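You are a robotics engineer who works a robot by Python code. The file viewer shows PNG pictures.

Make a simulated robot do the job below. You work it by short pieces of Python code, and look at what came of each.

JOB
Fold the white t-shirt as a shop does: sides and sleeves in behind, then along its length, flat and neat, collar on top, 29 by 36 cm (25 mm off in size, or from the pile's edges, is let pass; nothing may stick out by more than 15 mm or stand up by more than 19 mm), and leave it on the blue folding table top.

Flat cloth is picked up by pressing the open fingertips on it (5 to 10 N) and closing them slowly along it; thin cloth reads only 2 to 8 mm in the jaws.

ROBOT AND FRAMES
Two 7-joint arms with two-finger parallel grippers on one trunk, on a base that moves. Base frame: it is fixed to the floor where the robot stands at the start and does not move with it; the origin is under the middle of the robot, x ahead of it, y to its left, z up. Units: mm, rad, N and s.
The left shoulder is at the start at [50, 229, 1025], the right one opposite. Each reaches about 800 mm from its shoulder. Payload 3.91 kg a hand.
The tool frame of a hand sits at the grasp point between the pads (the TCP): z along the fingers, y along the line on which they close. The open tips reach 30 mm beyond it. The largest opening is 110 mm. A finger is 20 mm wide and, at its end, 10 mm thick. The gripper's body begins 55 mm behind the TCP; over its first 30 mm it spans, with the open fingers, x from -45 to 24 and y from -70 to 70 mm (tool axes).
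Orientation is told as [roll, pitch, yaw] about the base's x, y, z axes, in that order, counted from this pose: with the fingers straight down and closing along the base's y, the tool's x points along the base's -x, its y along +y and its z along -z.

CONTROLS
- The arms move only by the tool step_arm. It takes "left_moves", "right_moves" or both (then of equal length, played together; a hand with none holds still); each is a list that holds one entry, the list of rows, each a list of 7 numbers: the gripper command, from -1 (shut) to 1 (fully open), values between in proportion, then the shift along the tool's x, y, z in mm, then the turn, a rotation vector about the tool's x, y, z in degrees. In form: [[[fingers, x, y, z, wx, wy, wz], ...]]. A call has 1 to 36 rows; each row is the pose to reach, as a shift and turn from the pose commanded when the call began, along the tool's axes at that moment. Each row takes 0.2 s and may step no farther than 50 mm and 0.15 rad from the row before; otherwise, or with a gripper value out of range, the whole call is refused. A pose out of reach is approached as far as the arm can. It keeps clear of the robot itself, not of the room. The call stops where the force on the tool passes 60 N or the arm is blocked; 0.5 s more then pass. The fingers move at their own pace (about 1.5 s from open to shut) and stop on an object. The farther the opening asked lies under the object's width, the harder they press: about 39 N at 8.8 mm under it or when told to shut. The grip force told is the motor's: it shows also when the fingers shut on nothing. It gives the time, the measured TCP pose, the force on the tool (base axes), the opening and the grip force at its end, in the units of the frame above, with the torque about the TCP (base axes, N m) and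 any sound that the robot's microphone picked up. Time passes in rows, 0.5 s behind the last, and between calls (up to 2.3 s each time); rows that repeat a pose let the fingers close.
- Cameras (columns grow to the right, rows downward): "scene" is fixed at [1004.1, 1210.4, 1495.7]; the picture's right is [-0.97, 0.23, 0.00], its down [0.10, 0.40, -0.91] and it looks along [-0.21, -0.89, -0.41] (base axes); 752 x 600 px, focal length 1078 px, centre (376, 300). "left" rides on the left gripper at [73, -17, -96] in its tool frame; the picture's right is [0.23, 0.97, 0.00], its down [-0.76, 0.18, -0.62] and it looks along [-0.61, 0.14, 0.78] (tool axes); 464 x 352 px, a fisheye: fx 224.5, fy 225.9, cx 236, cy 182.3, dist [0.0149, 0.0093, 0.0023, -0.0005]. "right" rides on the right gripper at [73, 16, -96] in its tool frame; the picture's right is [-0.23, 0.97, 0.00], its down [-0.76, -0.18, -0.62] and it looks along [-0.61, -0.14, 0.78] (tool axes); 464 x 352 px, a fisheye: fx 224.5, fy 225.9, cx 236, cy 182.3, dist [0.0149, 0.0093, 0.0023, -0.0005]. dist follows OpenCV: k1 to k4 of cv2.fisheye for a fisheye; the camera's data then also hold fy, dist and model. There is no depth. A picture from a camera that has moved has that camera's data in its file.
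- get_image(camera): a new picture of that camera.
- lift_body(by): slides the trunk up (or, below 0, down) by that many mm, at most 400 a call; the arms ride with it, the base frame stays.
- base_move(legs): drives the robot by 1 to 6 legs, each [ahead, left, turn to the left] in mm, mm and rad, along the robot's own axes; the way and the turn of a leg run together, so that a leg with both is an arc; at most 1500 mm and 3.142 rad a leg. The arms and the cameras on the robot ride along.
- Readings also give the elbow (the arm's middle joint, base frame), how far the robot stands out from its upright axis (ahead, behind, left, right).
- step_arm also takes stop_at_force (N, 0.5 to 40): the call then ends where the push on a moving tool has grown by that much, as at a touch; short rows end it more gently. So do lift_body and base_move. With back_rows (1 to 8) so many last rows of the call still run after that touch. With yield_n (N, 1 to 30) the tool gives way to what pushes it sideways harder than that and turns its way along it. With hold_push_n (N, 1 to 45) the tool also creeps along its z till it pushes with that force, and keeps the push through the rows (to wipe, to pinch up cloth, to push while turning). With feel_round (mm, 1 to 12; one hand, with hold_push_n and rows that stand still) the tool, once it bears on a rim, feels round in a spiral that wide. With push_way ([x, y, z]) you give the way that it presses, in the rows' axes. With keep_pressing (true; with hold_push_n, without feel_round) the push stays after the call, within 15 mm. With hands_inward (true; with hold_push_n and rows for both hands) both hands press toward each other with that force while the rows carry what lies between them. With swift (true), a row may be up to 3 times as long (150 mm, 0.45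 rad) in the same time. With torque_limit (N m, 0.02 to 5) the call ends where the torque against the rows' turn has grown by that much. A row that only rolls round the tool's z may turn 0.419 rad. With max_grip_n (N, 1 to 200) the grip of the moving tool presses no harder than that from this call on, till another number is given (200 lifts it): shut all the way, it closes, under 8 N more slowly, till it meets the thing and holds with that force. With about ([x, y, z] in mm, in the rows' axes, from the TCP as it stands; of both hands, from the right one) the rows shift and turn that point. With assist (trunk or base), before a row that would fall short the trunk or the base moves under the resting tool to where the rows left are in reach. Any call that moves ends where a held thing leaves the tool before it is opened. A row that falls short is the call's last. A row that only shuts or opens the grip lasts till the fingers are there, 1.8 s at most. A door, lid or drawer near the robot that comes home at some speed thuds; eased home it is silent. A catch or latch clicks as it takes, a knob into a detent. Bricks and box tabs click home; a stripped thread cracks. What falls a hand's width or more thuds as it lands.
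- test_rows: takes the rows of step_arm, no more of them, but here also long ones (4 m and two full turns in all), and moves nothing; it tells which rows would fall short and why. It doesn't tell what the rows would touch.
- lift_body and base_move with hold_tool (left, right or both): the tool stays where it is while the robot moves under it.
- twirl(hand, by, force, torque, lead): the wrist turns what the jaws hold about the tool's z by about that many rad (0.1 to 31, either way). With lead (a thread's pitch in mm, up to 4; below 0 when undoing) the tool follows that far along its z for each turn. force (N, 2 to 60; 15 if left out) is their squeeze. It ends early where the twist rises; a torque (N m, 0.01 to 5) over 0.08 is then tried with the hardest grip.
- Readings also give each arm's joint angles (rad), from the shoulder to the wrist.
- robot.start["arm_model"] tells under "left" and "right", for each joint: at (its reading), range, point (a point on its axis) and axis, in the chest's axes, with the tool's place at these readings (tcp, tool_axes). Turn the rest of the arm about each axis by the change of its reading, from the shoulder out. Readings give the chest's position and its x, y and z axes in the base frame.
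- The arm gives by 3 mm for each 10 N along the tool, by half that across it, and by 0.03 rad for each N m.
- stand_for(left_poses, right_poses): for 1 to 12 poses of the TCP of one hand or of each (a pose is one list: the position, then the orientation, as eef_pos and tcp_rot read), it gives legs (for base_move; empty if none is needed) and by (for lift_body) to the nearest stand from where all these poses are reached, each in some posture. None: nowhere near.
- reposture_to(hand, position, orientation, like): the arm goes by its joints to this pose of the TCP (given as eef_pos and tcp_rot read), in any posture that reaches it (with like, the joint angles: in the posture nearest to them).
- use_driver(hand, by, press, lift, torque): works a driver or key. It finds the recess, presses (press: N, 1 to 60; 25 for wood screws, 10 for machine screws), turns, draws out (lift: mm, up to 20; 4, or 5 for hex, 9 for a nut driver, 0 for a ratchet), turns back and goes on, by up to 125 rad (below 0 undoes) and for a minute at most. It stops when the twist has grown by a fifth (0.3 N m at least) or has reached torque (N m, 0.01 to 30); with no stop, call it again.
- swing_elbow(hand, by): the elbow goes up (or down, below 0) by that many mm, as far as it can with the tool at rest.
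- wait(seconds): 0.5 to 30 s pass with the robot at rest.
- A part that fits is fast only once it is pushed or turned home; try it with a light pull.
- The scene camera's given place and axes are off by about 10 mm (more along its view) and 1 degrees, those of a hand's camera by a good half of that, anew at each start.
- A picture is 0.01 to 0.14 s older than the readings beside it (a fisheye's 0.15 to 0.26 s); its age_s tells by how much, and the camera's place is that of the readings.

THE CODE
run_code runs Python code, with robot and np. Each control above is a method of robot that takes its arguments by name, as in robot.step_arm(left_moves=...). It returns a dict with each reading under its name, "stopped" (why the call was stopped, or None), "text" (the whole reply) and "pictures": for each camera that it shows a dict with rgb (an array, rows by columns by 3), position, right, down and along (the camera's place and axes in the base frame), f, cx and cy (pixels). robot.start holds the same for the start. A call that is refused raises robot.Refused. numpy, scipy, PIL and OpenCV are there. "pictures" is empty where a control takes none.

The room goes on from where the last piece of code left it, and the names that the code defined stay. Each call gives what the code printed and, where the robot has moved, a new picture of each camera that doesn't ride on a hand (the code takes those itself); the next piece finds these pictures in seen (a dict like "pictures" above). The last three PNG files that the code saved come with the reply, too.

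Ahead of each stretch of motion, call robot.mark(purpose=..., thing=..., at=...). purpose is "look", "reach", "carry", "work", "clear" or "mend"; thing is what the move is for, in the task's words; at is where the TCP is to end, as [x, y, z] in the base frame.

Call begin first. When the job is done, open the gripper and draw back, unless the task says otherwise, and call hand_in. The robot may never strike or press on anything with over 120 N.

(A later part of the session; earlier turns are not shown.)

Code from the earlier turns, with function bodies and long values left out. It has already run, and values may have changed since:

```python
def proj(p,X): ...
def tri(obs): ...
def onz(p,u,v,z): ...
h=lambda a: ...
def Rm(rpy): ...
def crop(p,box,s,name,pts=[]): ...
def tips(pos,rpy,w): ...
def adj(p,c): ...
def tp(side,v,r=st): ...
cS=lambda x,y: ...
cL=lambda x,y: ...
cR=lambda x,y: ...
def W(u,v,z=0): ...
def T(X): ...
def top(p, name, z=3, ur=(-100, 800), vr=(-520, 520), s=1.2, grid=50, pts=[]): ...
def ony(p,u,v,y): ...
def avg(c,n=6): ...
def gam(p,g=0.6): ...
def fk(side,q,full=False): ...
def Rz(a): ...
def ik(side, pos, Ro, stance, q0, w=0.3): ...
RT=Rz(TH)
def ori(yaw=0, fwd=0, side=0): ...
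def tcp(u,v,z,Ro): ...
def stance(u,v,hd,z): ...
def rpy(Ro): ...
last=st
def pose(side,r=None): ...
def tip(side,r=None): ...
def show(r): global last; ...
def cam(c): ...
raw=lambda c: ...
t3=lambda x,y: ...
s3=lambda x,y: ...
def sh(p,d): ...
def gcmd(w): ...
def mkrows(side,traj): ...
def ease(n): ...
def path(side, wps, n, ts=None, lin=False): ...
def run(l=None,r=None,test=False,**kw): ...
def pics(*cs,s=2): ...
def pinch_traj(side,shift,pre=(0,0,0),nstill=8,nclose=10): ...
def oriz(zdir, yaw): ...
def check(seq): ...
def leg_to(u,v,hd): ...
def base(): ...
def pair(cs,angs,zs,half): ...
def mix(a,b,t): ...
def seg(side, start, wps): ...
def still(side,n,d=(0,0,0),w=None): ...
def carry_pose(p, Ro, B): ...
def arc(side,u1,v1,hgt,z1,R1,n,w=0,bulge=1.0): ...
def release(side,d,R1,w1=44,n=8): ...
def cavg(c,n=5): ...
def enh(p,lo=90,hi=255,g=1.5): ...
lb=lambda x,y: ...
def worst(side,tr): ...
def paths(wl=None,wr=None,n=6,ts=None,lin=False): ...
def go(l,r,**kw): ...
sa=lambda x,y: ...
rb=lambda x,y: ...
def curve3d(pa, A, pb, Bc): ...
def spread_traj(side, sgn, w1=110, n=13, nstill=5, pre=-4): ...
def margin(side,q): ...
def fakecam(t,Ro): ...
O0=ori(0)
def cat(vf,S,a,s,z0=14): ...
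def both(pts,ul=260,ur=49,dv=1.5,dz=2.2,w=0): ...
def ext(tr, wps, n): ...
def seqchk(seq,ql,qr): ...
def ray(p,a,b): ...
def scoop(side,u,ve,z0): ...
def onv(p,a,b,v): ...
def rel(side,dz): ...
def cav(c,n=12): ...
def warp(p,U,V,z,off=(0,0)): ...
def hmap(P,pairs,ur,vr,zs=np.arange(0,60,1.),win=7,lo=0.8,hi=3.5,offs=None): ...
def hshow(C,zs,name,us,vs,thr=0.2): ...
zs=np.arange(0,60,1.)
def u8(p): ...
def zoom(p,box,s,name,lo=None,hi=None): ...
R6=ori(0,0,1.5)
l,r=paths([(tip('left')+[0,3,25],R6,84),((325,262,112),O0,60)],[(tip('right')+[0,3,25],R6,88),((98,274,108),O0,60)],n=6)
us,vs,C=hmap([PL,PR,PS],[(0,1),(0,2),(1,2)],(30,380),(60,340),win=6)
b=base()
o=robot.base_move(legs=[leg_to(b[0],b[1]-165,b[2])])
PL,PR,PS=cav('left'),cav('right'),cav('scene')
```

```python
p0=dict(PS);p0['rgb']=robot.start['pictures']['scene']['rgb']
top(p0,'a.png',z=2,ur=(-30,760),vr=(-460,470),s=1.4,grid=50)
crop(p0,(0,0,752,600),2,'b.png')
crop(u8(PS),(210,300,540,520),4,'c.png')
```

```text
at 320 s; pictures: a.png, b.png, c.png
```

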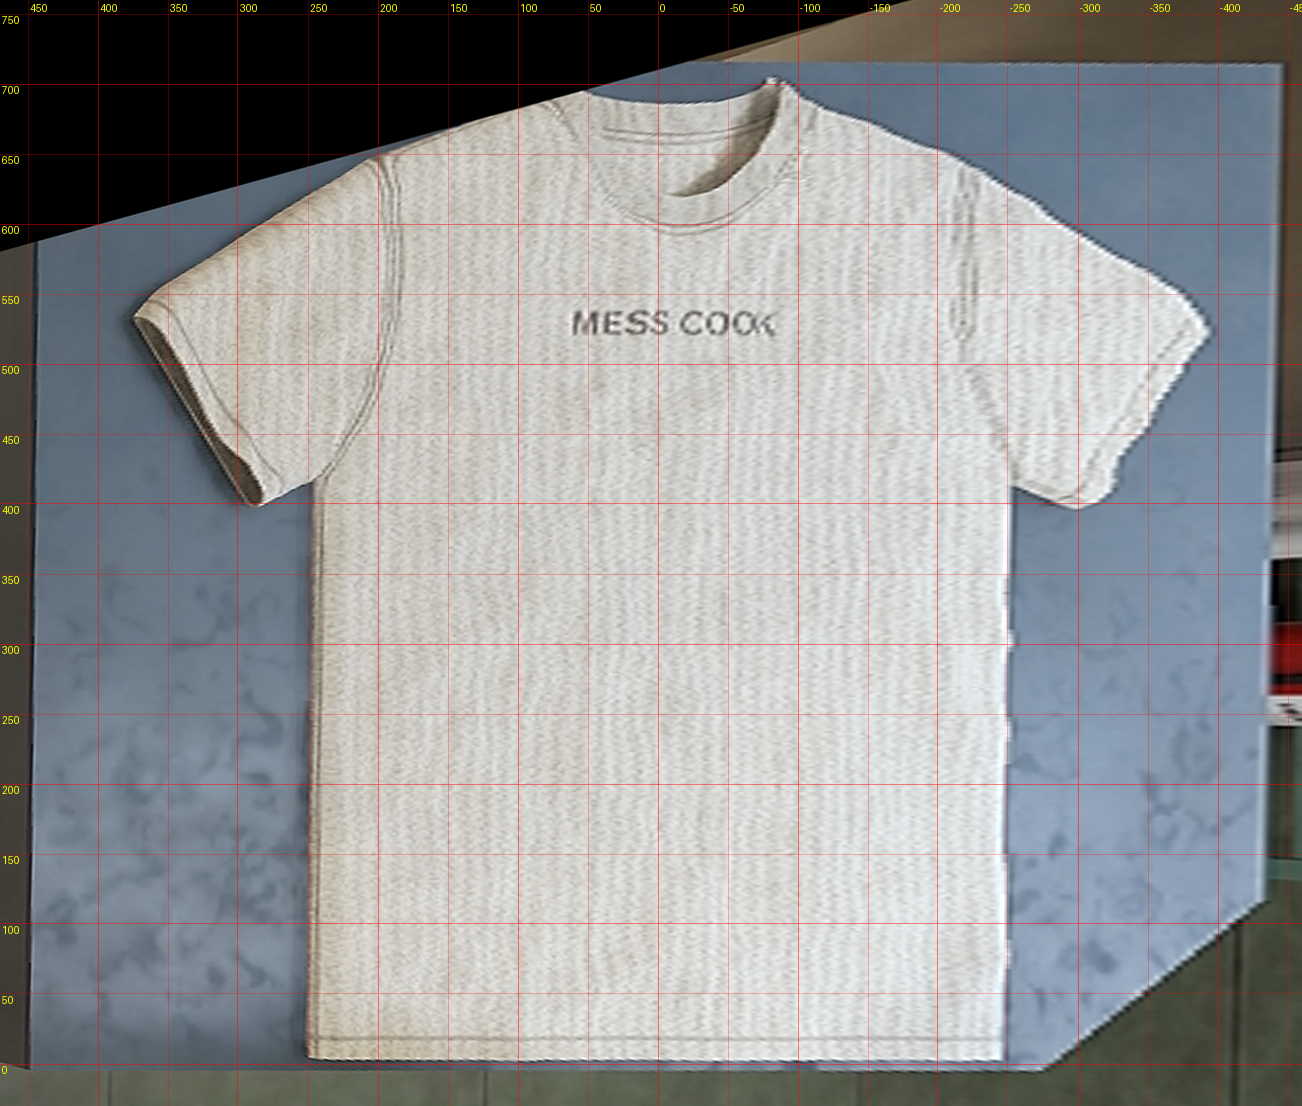

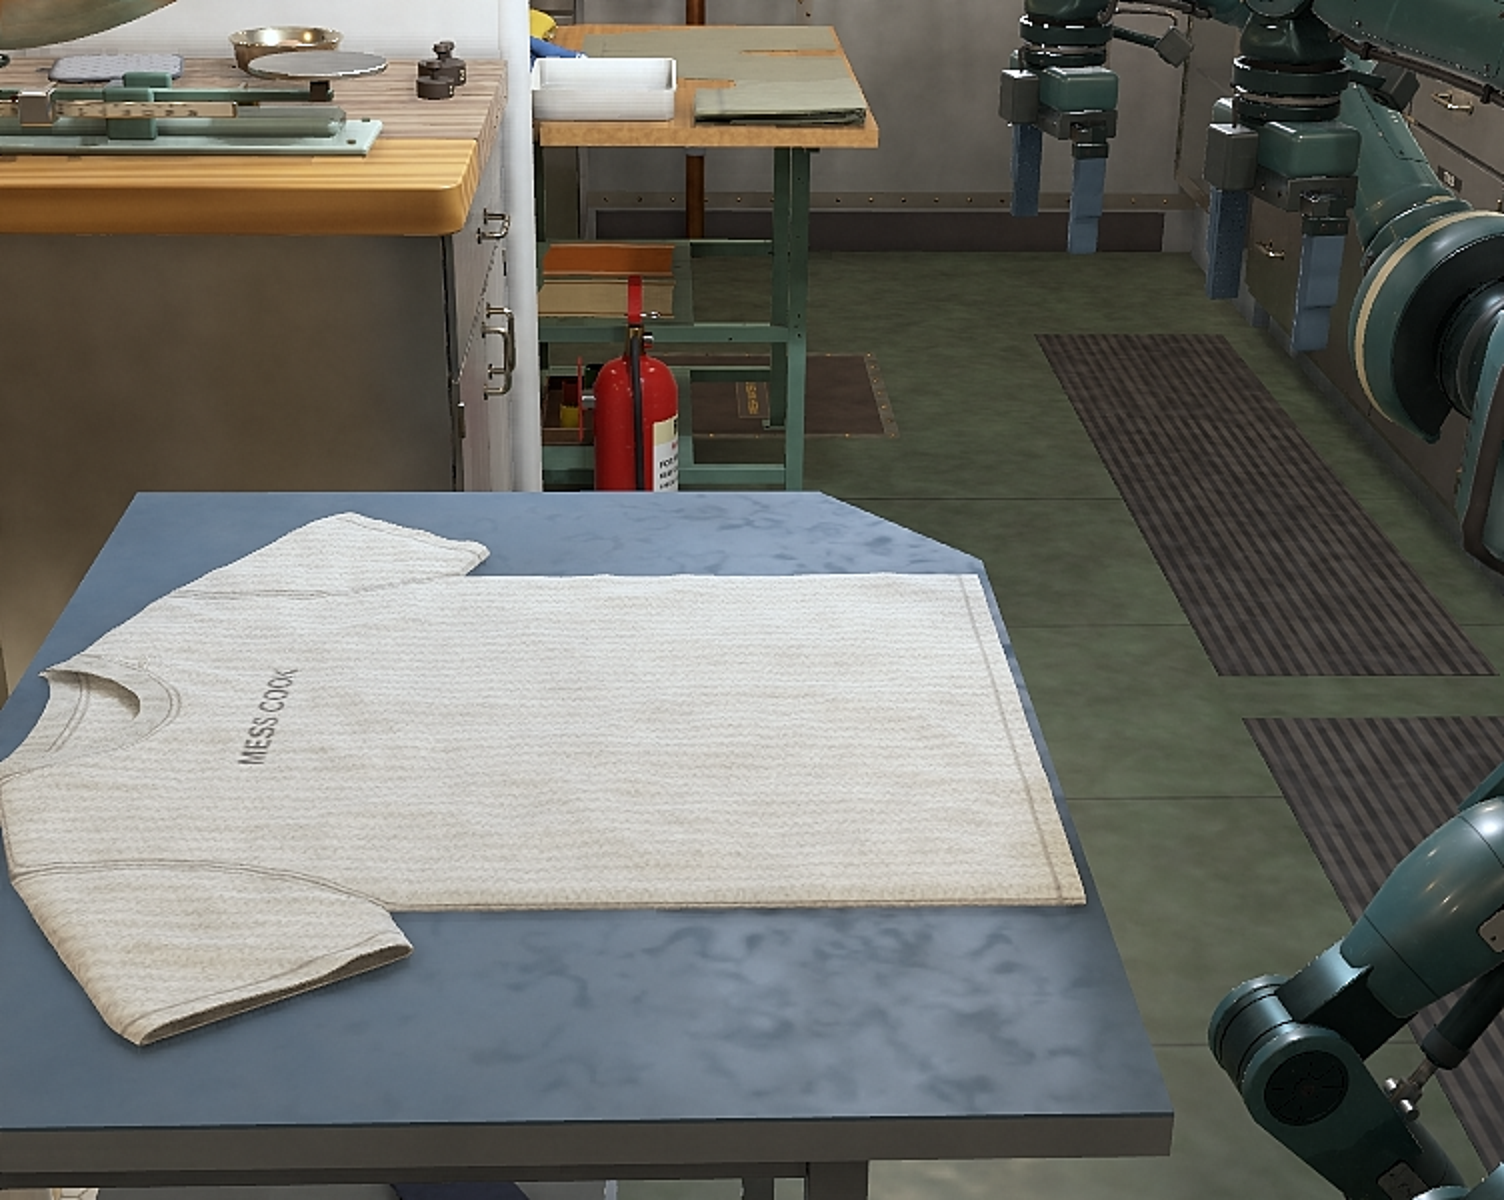

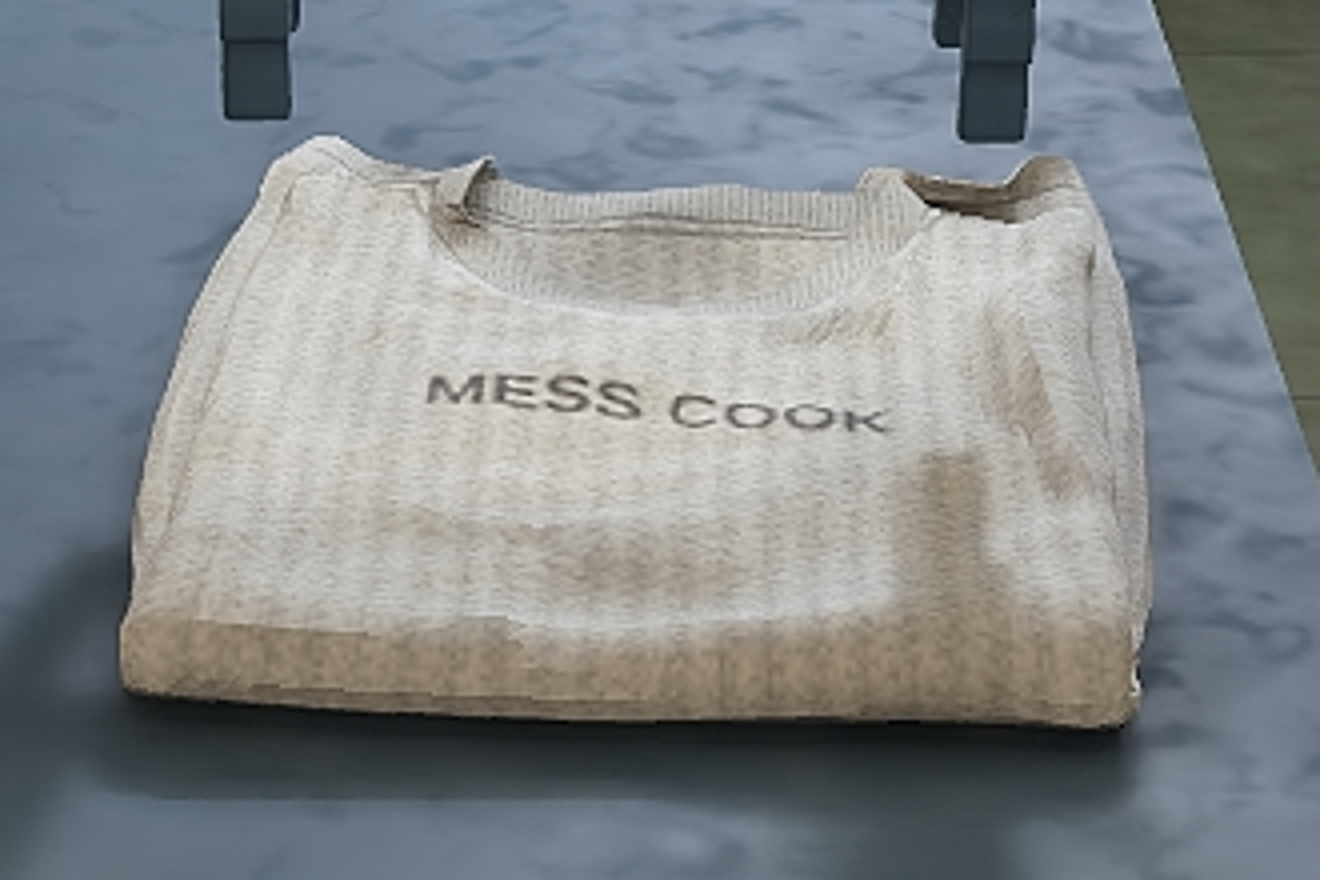

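```python
def rope(rows,L=270,N=14,Lb=45,Jang=35,mu=0.35,T_=2.2,z0=None):
    # 2-D strip hung from the hand; rows: (dv,dz) per 0.2 s. +v is the way the hand goes; the rest curl points to +v
    ds=L/N;g=9810.;B=g*Lb**3;dt=2e-4
    k0=np.zeros(N+1);k0[N//2:N]=np.radians(Jang)/(N-N//2)
    x=np.zeros((N+2,2));x[:,1]=-(np.arange(N+2)-1)*ds;vel=np.zeros_like(x);ks=3e6
    def F(x):
        e=np.diff(x,axis=0);l=np.linalg.norm(e,axis=1);t=e/l[:,None];f=np.zeros_like(x);fs=(ks*(l-ds))[:,None]*t
        f[:-1]+=fs;f[1:]-=fs
        a=np.unwrap(np.arctan2(t[:,0],-t[:,1]));M=B*(np.diff(a)-k0[:N])/ds/ds
        n=np.c_[-t[:,1],t[:,0]]/l[:,None];Q=np.zeros(N+1);Q[1:]-=M;Q[:-1]+=M
        f[1:]+=Q[:,None]*n;f[:-1]-=Q[:,None]*n;f[:,1]-=g;return f
    for i in range(6000):
        vel+=dt*F(x);vel*=1-15*dt;vel[:2]=0;x+=dt*vel
    hang=x[-1].copy();floor=hang[1]-z0;x0=x[:2].copy();R_=np.vstack([[0,0],rows]);tt=np.arange(len(R_))*0.2;a=np.zeros(2);b=np.zeros(2);log=[]
    for i in range(int(T_/dt)):
        t=i*dt;aim=np.array([np.interp(t,tt,R_[:,0]),np.interp(t,tt,R_[:,1])]);a+=(aim-a)*dt/0.08;b+=(a-b)*dt/0.08
        f=F(x);pen=np.maximum(floor-x[:,1],0);Nn=np.maximum(pen*2e5-(pen>0)*vel[:,1]*300,0);f[:,1]+=Nn;f[:,0]-=mu*Nn*np.tanh(vel[:,0]/5)
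        vel+=dt*f;vel*=1-1.5*dt;x+=dt*vel;x[:2]=x0+b;vel[:2]=0
    d=x[-1]-x[-3]
    return hang.round(),(x[-1]-x[1]).round(),round(np.degrees(np.arctan2(d[0],-d[1])))
for name,rows in [('slow',[(48*k*0.95,-15*k) for k in range(1,6)]),('swift',[(90,-20),(180,-55),(225,-85)]),('swift2',[(110,-30),(200,-70),(230,-90)])]:
    for Jang in (30,60,90):
        print(name,Jang,[rope(rows,Jang=Jang,z0=z0,T_=1.6) for z0 in (3,18)])
```

```text
slow 30 [(array([   6., -270.]), array([-121., -198.]), -87), (array([   6., -270.]), array([ -99., -213.]), -82)]
slow 60 [(array([  11., -269.]), array([-126., -197.]), -88), (array([  11., -269.]), array([-111., -212.]), -78)]
slow 90 [(array([  17., -266.]), array([-125., -194.]), -81), (array([  17., -266.]), array([-107., -209.]), -81)]
swift 30 [(array([   6., -270.]), array([-101., -188.]), -90), (array([   6., -270.]), array([-104., -203.]), -88)]
swift 60 [(array([  11., -269.]), array([-104., -187.]), -90), (array([  11., -269.]), array([-113., -202.]), -87)]
swift 90 [(array([  17., -266.]), array([-108., -184.]), -90), (array([  17., -266.]), array([-119., -199.]), -85)]
swift2 30 [(array([   6., -270.]), array([ -95., -183.]), -90), (array([   6., -270.]), array([-104., -198.]), -90)]
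swift2 60 [(array([  11., -269.]), array([-102., -182.]), -90), (array([  11., -269.]), array([-112., -197.]), -89)]
swift2 90 [(array([  17., -266.]), array([-110., -179.]), -90), (array([  17., -266.]), array([-121., -194.]), -89)]
at 320 s; pictures: none, as the robot has not moved
```

```python
for name,rows in [('slow',[(45*k,-15*k) for k in range(1,6)]),('swift',[(90,-20),(180,-55),(225,-85)])]:
    for Lb,Jang in ((45,150),(60,70),(60,110)):
        print(name,Lb,Jang,[rope(rows,Jang=Jang,Lb=Lb,z0=z0,T_=1.5,mu=0.3,N=12) for z0 in (3,18)])
qln=np.array(last['left_joint angles']);qrn=np.array(last['right_joint angles'])
print(base())
S0=(-191,150,-15,1144)
for S1 in [(-225,290,-15,1144)]:
    seqchk([(S0,(292,86,40,10,0)),(S0,(280,74,50,150,0)),(S0,(275,69,55,300,-5)),((-225,220,-15,1144),(275,69,55,300,-5)),(S1,(275,69,55,300,-12)),(S1,(275,69,170,265,-15)),(S1,(275,69,280,210,-20))],qln,qrn)
```

```text
slow 45 150 [(array([  26., -259.]), array([   9., -180.]), 100), (array([  26., -259.]), array([  37., -196.]), 98)]
slow 60 70 [(array([  20., -265.]), array([-139., -193.]), -77), (array([  20., -265.]), array([-120., -208.]), -63)]
slow 60 110 [(array([  31., -257.]), array([  33., -178.]), 98), (array([  31., -257.]), array([  59., -194.]), 98)]
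swift 45 150 [(array([  26., -259.]), array([  27., -168.]), 102), (array([  26., -259.]), array([  56., -186.]), 98)]
swift 60 70 [(array([  20., -265.]), array([-136., -183.]), -84), (array([  20., -265.]), array([-143., -198.]), -70)]
swift 60 110 [(array([  31., -257.]), array([  24., -166.]), 101), (array([  31., -257.]), array([  76., -183.]), 98)]
[-187.6  148.2  -15.3]
(-191, 150, -15) (40, 10, 0) [ 1.54  0.21 -1.84  1.35  1.6  -1.3   1.41] 0.0 [225. 322. 310.] | [ 1.76  0.27 -2.08  2.14 -1.67  1.09 -1.55] 0.0 [  71. -225.  372.]
(-191, 150, -15) (50, 150, 0) [ 1.77  0.28 -1.69  1.47  1.76 -1.52  1.44] 0.0 [222. 345. 381.] | [ 2.    0.35 -1.77  2.21 -1.27  1.3  -1.63] 0.0 [  39. -239.  445.]
(-191, 150, -15) (55, 300, -5) [ 1.98  0.3  -1.53  1.37  1.94 -1.72  1.39] 0.0 [203. 356. 444.] | [ 2.24  0.32 -1.52  1.97 -0.9   1.64 -1.73] 0.0 [   5. -220.  511.]
(-225, 220, -15) (55, 300, -5) [ 1.96  0.02 -1.55  0.93  1.9  -1.73  1.22] 0.0 [156. 339. 441.] | [ 2.19  0.5  -1.57  1.96 -0.98  1.72 -1.92] 0.0 [ -49. -201.  487.]
(-225, 290, -15) (55, 300, -12) [ 1.93 -0.18 -1.53  0.66  1.9  -1.65  1.15] 0.0 [136. 354. 432.] | [ 2.21  0.63 -1.62  2.   -1.06  1.84 -2.04] 0.0 [ -75. -160.  479.]
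(-225, 290, -15) (170, 265, -15) [ 1.87  0.34 -1.52  1.35  1.89 -1.52  1.31] 0.0 [180. 505. 413.] | [ 2.18  0.24 -1.63  1.92 -1.03  1.72 -1.78] 0.0 [ -8. -63. 499.]
(-225, 290, -15) (280, 210, -20) [ 1.76  0.76 -1.53  1.72  1.85 -1.39  1.24] 0.0 [160. 629. 370.] | [ 2.13 -0.19 -1.69  1.68 -1.05  1.66 -1.64] 0.0 [ 31.  64. 482.]
at 320 s; pictures: none, as the robot has not moved
```

```python
Ry=ori(-4.5)
robot.mark(purpose='mend',thing='t-shirt: turn it back over to redo the last fold at 36 cm',at=tcp(88,82,10,Ry).tolist())
l,r=paths([((298,52,65),Ry,54),((291,43,21),Ry,54)],[((90,68,62),Ry,54),((88,60,17),Ry,54)],n=7)
o=go(l,r)
sh=np.array([0.078,1,0])*23
l=pinch_traj('left',sh,pre=(0,0,-5),nstill=7,nclose=11);r=pinch_traj('right',sh,pre=(0,0,-5),nstill=7,nclose=11)
o=run(l,r,hold_push_n=8)
pl,pr=pics('left','right')
ps=cavg('scene');crop(ps,(210,280,540,520),4,'c.png')
```

```text
every row is in reach
t 321.5 stopped None base [317.1, 146.2, -0.485] chest [313.7, 146.1, 1144.8]
  left tip [290.6  42.3  20.8] F [0.0, 0.2, 0.5] w 53.5 g 0.0 q [ 1.57  0.23 -1.84  1.39  1.62 -1.3   1.33] el [226. 326. 319.]
  right tip [87.3 59.3 16.3] F [-0.2, 0.7, 0.5] w 53.8 g 0.0 q [ 1.78  0.19 -2.06  2.1  -1.62  1.08 -1.45] el [  80. -205.  378.]
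["left joints allow a turn about the tool's z of: [4.189, -1.745]", "right joints allow a turn about the tool's z of: [4.538, -1.571]"]
t 326.3 stopped None base [317.1, 146.2, -0.485] chest [312.7, 146.1, 1145.0]
  left tip [291.9  61.7  10.6] F [-1.2, -1.3, 8.6] w 5.0 g 6.9 q [ 1.55  0.29 -1.85  1.44  1.59 -1.28  1.34] el [227. 345. 314.]
  right tip [90.3 80.3  8.6] F [0.0, -1.5, 7.9] w 7.8 g 34.7 q [ 1.74  0.12 -2.05  2.05 -1.63  1.09 -1.42] el [  89. -186.  369.]
["left joints allow a turn about the tool's z of: [4.189, -1.571]", "right joints allow a turn about the tool's z of: [4.363, -1.571]"]
at 326 s; pictures: scene, left.png, right.png, c.png
```

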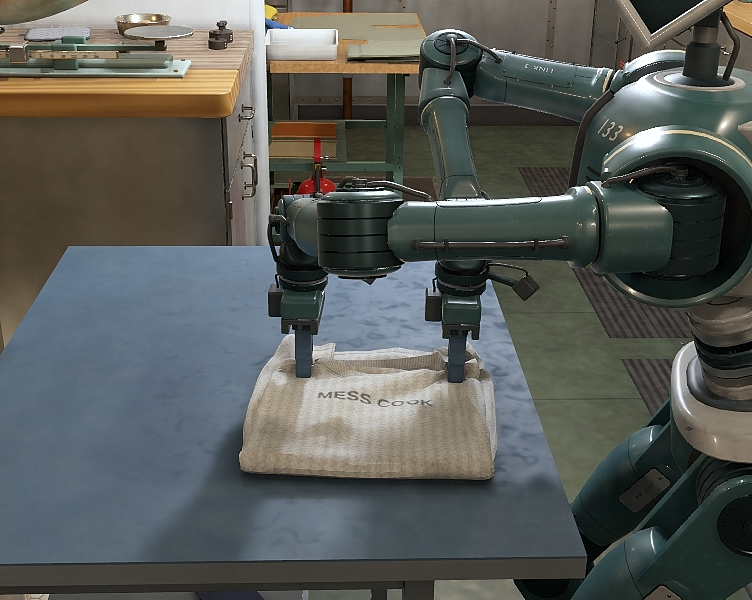

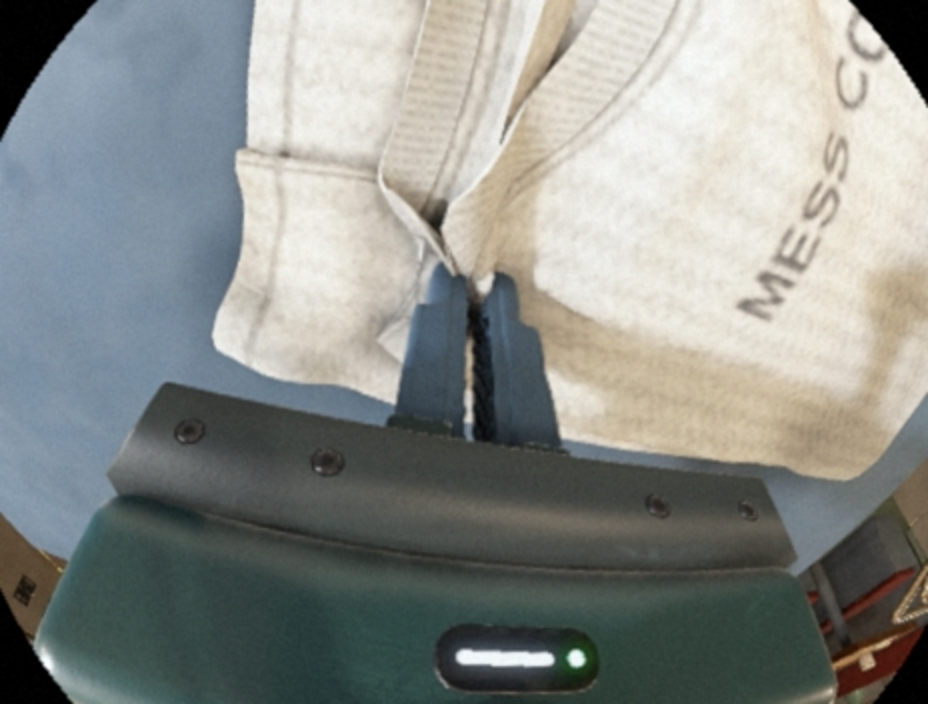

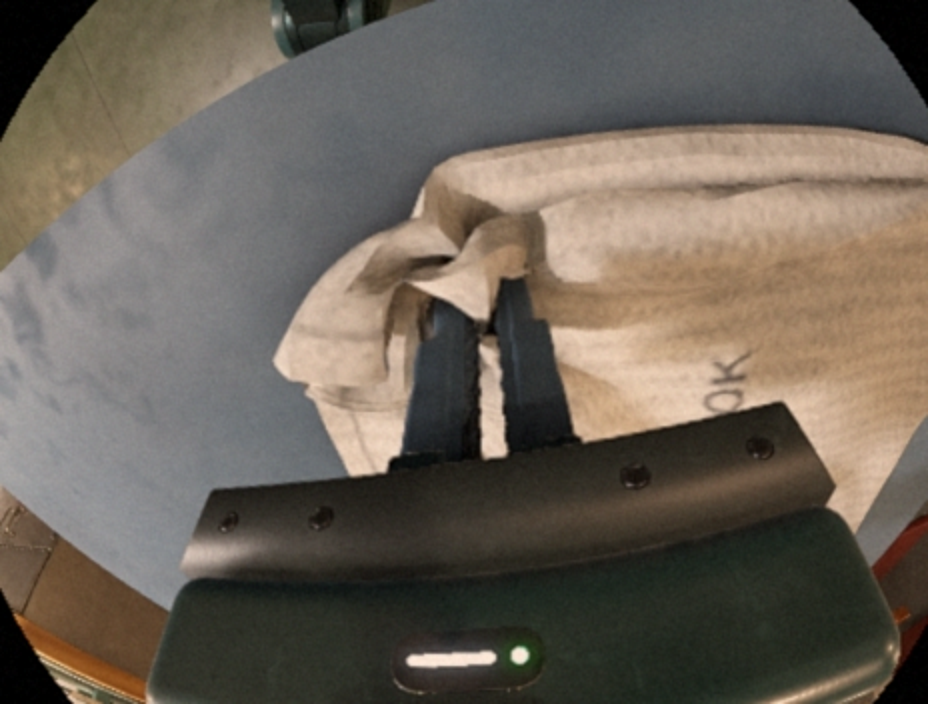

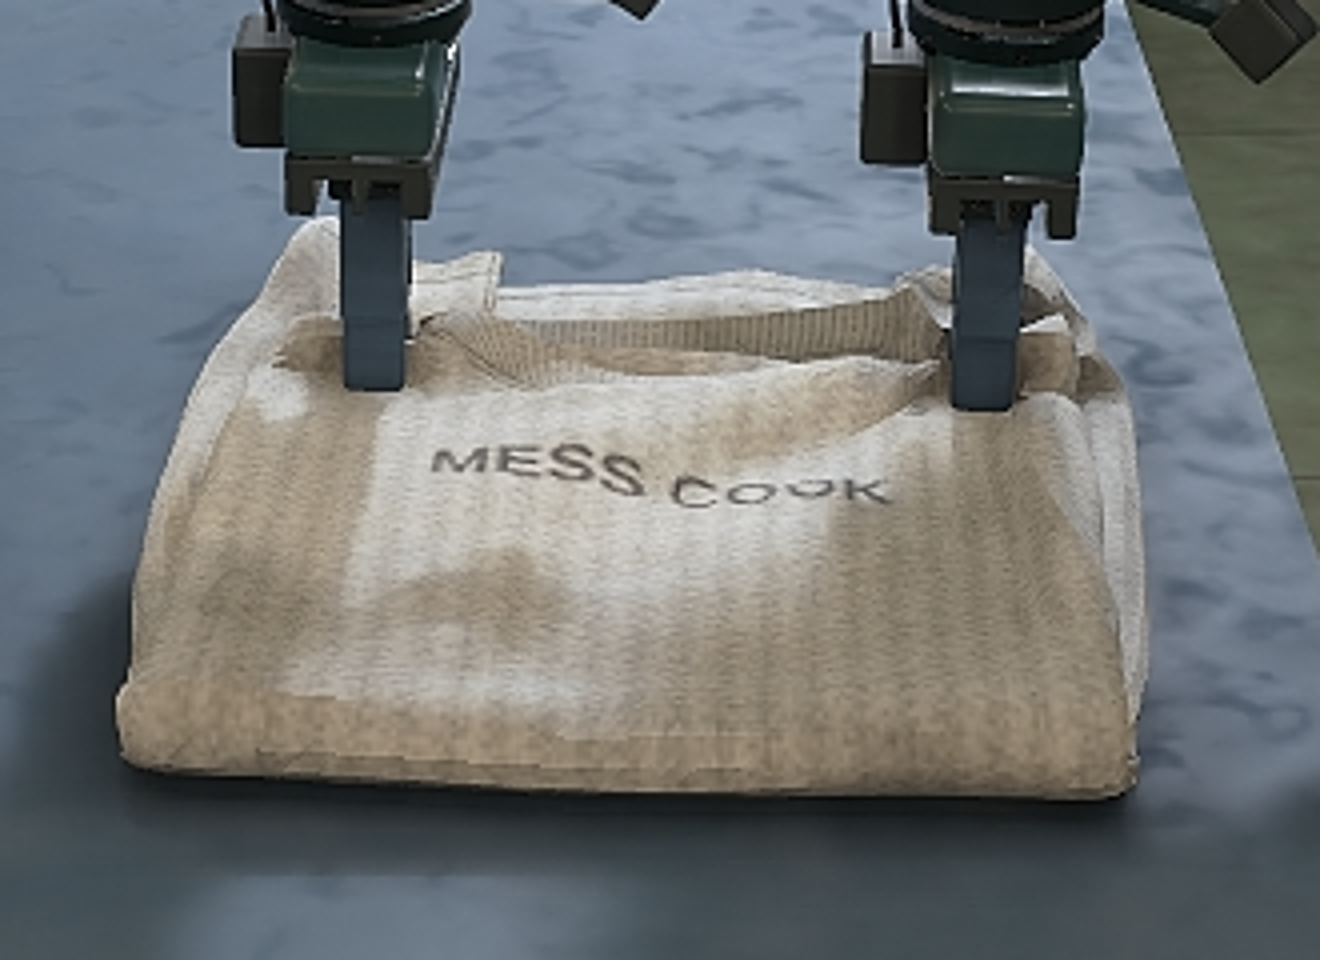

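```python
PL,PR,PS=cav('left',8),cav('right',8),cav('scene',8)
top(u8(PL),'a.png',z=8,ur=(190,380),vr=(-60,180),s=4.5,grid=20)
top(u8(PR),'b.png',z=8,ur=(10,200),vr=(-60,180),s=4.5,grid=20)
zoom(PS,(400,320,510,400),11,'c.png')
for n,p in (('l',PL),('r',PR)): print(n,T(np.array(p['position'])).round())
print(last['left_moment'],last['right_moment'],last['left_gripper_width'],last['right_gripper_width'])
```

```text
l [218.  52. 140.]
r [ 13. 101. 137.]
[-0.08, 0.0, 0.01] [-0.16, -0.07, -0.01] 5.0 7.8
at 326 s; pictures: a.png, b.png, c.png
```

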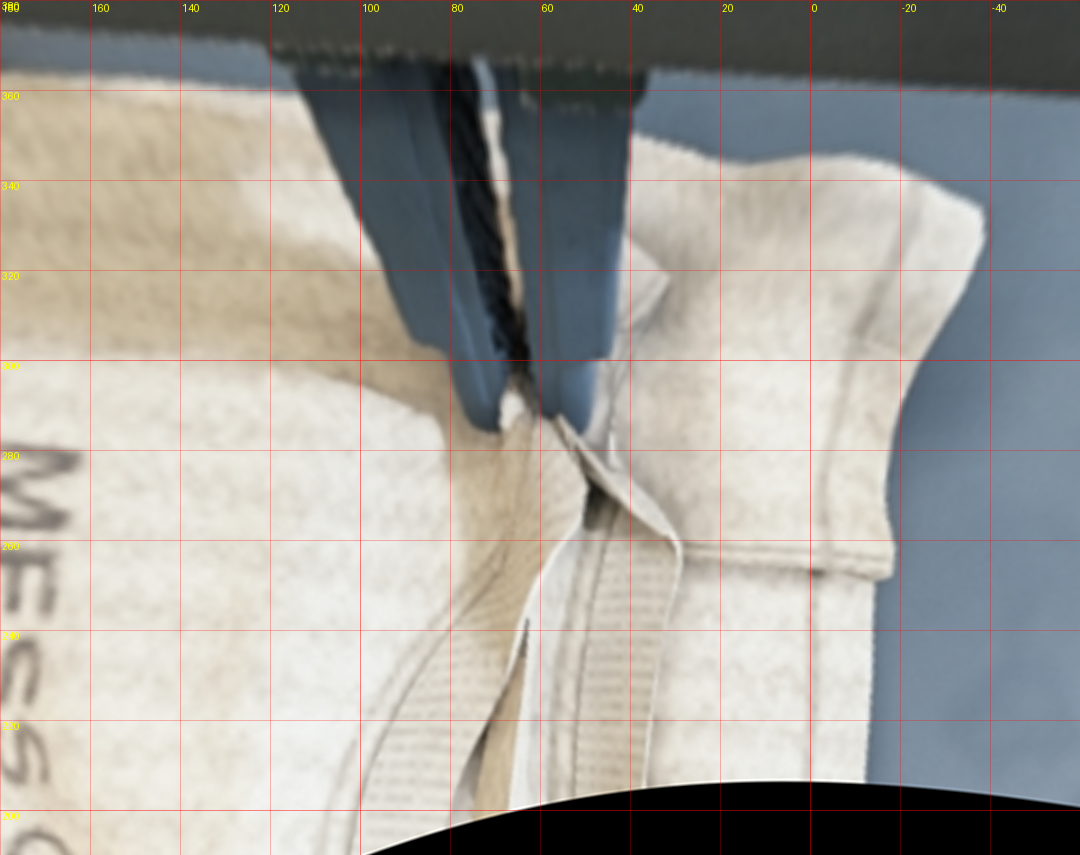

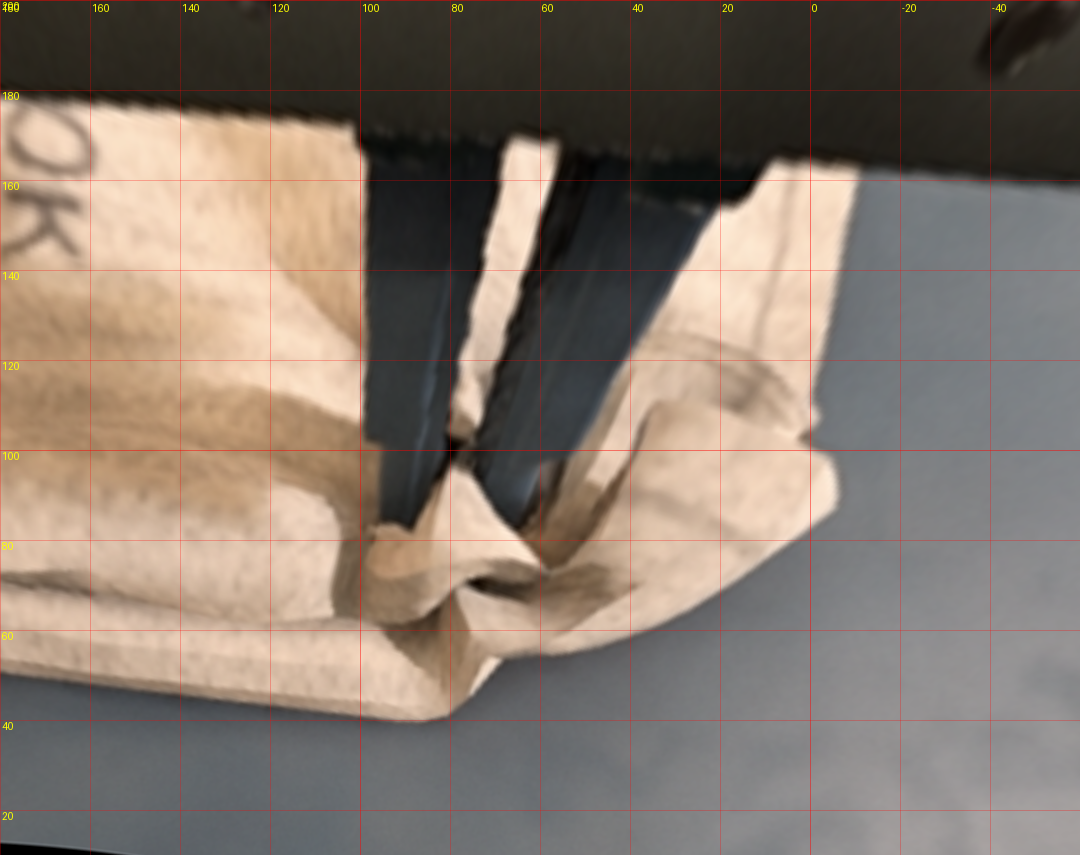

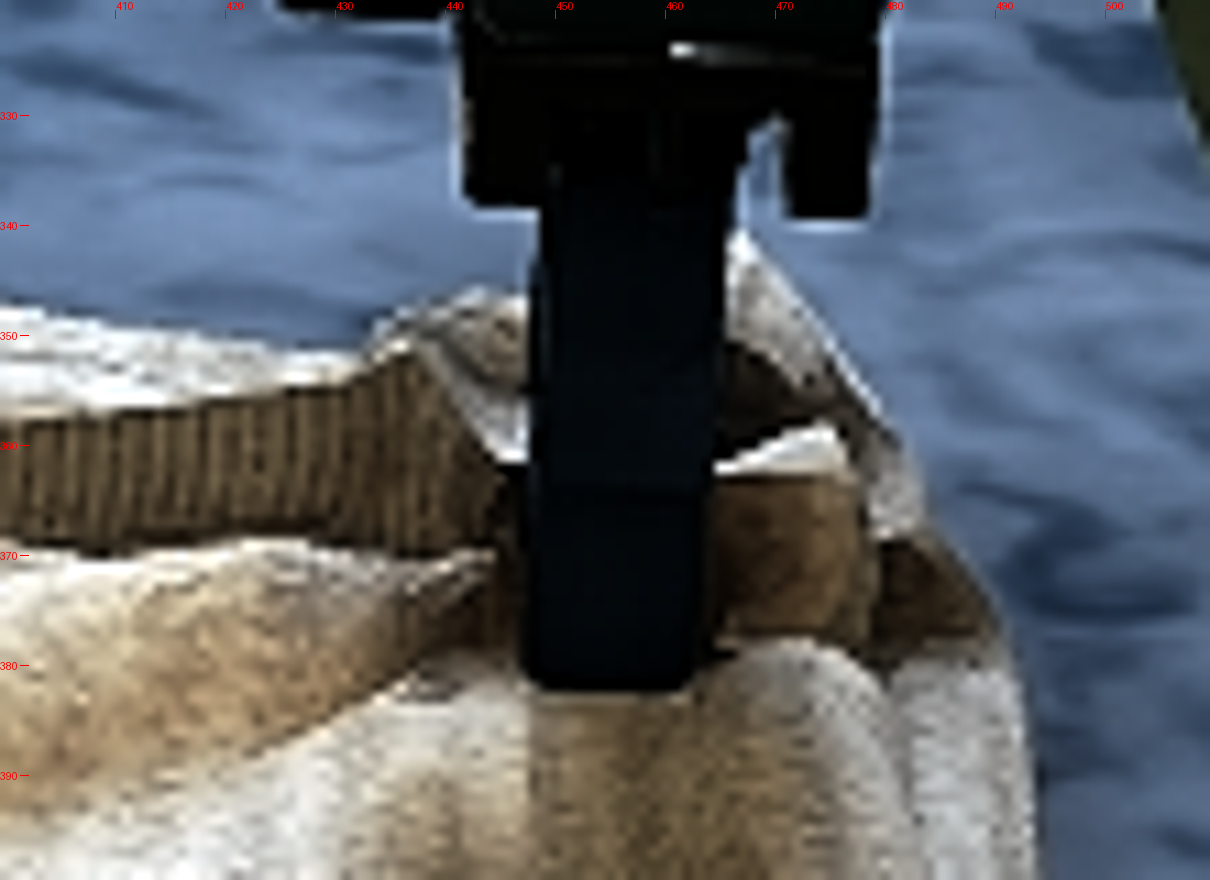

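```python
robot.mark(purpose='mend',thing='t-shirt: free the hem flap, then take only the shoulders to draw the top half forward',at=tcp(88,82,10,Ry).tolist())
def inner_static(side,vin,u,z,w,yaw,lean):
    # pose of the tip centre when the +y finger's inner tip edge is at (u,vin,z)
    Ro=ori(yaw,0,lean);y=RT.T@Ro[:,1];return (np.array([u,vin,z])-y*w/2,Ro,w)
p=tip('right');u0,v0,z0=p[0]+0.3,p[1]+3.9,p[2]
ws=np.linspace(16,102,13)
r=[inner_static('right',v0,u0,z0,w,-4.5,1.5*min(1,w/60)) for w in ws];r+=[r[-1]]
o=run(None,r,hold_push_n=6)
PR=cav('right',6);PS=cav('scene',6)
crop(u8(PR),(0,0,464,352),2,'right.png');top(u8(PR),'b.png',z=8,ur=(10,200),vr=(-60,180),s=4.5,grid=20);zoom(PS,(400,320,510,400),11,'c.png')
print(last['right_moment'])
```

```text
t 329.4 stopped None base [317.1, 146.2, -0.483] chest [312.9, 146.3, 1145.0]
  left tip [292.   61.8  10.6] F [-1.2, -1.3, 8.5] w 5.0 g 6.2 q [ 1.56  0.29 -1.85  1.44  1.59 -1.28  1.34] el [227. 345. 314.]
  right tip [86.5 34.9  6.4] F [-0.4, 1.0, 5.6] w 102.2 g 0.2 q [ 1.76  0.3  -2.1   2.15 -1.69  1.04 -1.49] el [  67. -236.  371.]
["right joints allow a turn about the tool's z of: [4.538, -1.396]"]
[0.23, -0.14, 0.0]
at 330 s; pictures: scene, right.png, b.png, c.png
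```

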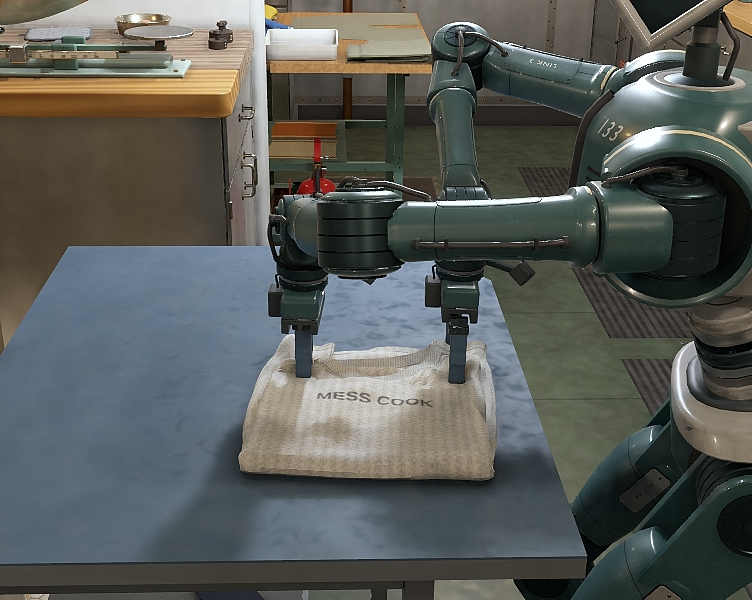

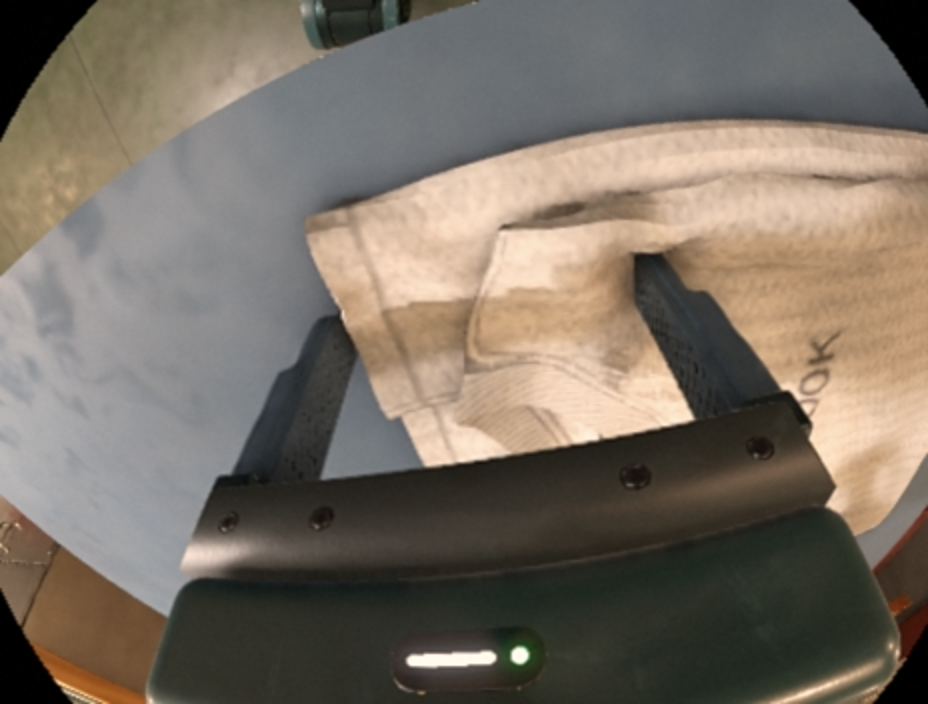

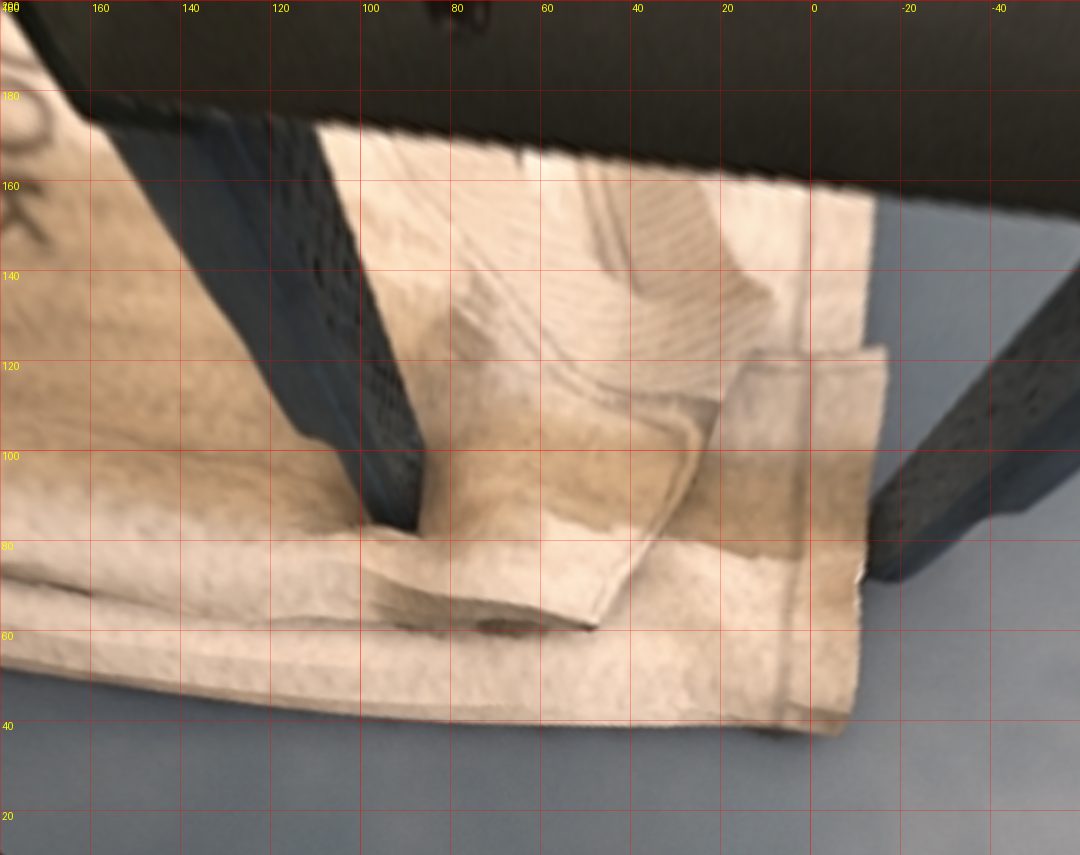

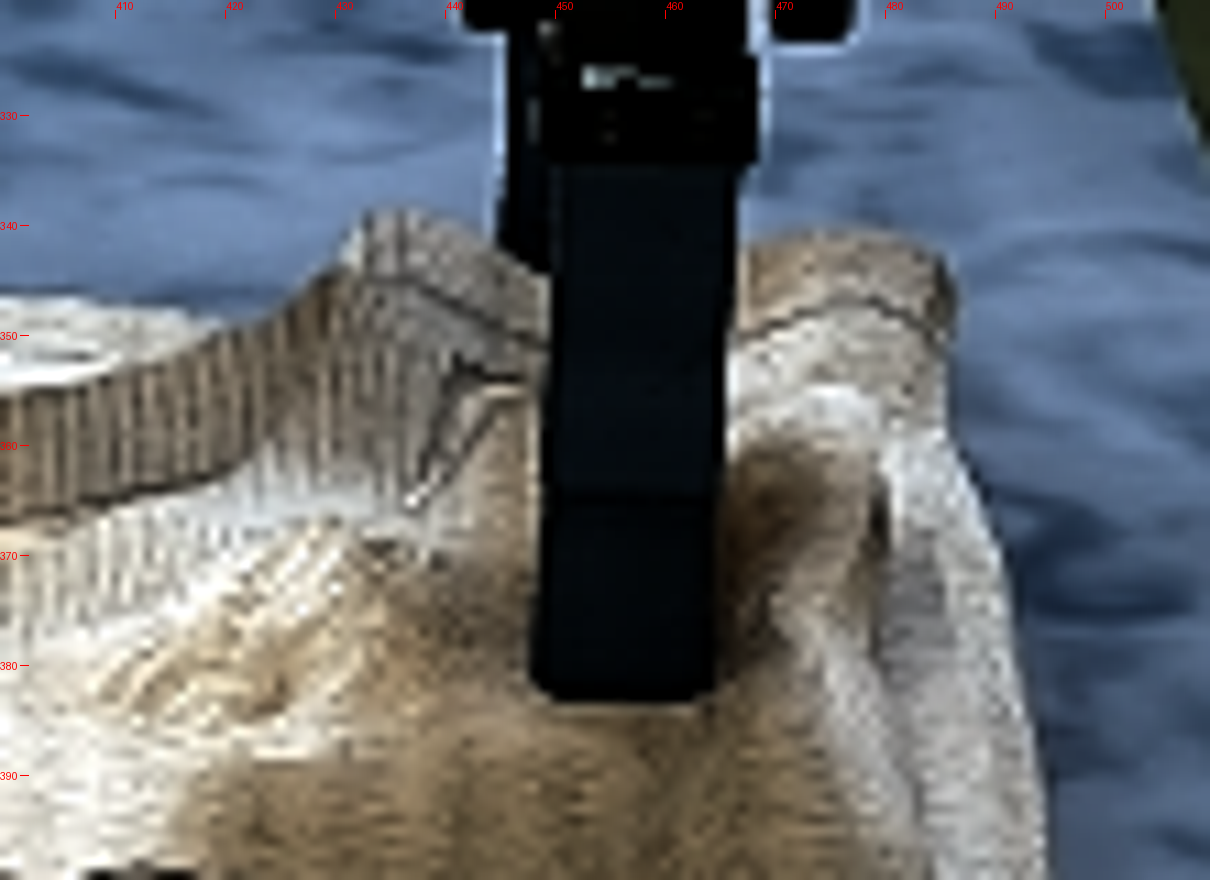

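```python
AX=np.array([0.078,1,0]);AX/=np.linalg.norm(AX)
def two(po,w,dz,yaw=-4.5):
    # outer (-y) finger's inner tip edge at po; the inner finger dz higher
    lean=np.degrees(np.arctan2(dz,w+10));Ro=ori(yaw,0,lean);y=RT.T@Ro[:,1];return (np.array(po,float)+y*w/2,Ro,w)
p=tip('right');y=RT.T@pose('right')[1][:,1];pin_=p+y*51.1;print(pin_)
po=pin_-AX*87;po[2]=4.2;print(po)
r=[inner_static('right',pin_[1],pin_[0],pin_[2]+0.5,w,-4.5,ln) for w,ln in [(104,-3),(100,-7),(90,-7),(87,-4),(87,0)]]
r+=[two(po,87,5),two(po,87,6.5)]
pL=tip('left');RL=pose('left')[1]
l=[(pL+[0,0,z],RL,0) for z in (0,0,0,2,5,8,10)]
for d in (5,11,17,22,22):
    r.append(two(po,87-d,6.5));l.append((pL+[0,0,10]-AX*d,RL,0))
o=go(l,r)
print(last['right_moment'])
PL,PR,PS=cav('left',6),cav('right',6),cav('scene',6)
top(u8(PL),'a.png',z=8,ur=(190,380),vr=(-80,160),s=4.5,grid=20)
top(u8(PR),'b.png',z=8,ur=(10,200),vr=(-60,180),s=4.5,grid=20)
crop(u8(PS),(210,280,540,520),4,'c.png')
```

```text
[90.437 85.847  8.259]
[83.671 -0.89   4.2  ]
every row is in reach
t 332.5 stopped None base [317.1, 146.2, -0.485] chest [313.5, 146.3, 1145.0]
  left tip [290.6  41.6  16.3] F [-0.1, 1.2, 0.5] w 4.8 g 5.7 q [ 1.55  0.23 -1.83  1.38  1.6  -1.31  1.34] el [226. 326. 314.]
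  right tip [86.3 31.   7.5] F [-0.1, 2.2, 5.3] w 64.7 g 0.1 q [ 1.75  0.35 -2.1   2.17 -1.71  1.01 -1.52] el [  59. -251.  368.]
["left joints allow a turn about the tool's z of: [4.189, -1.745]", "right joints allow a turn about the tool's z of: [4.538, -1.396]"]
[-0.11, -0.03, -0.02]
at 341 s; pictures: scene, a.png, b.png, c.png
```

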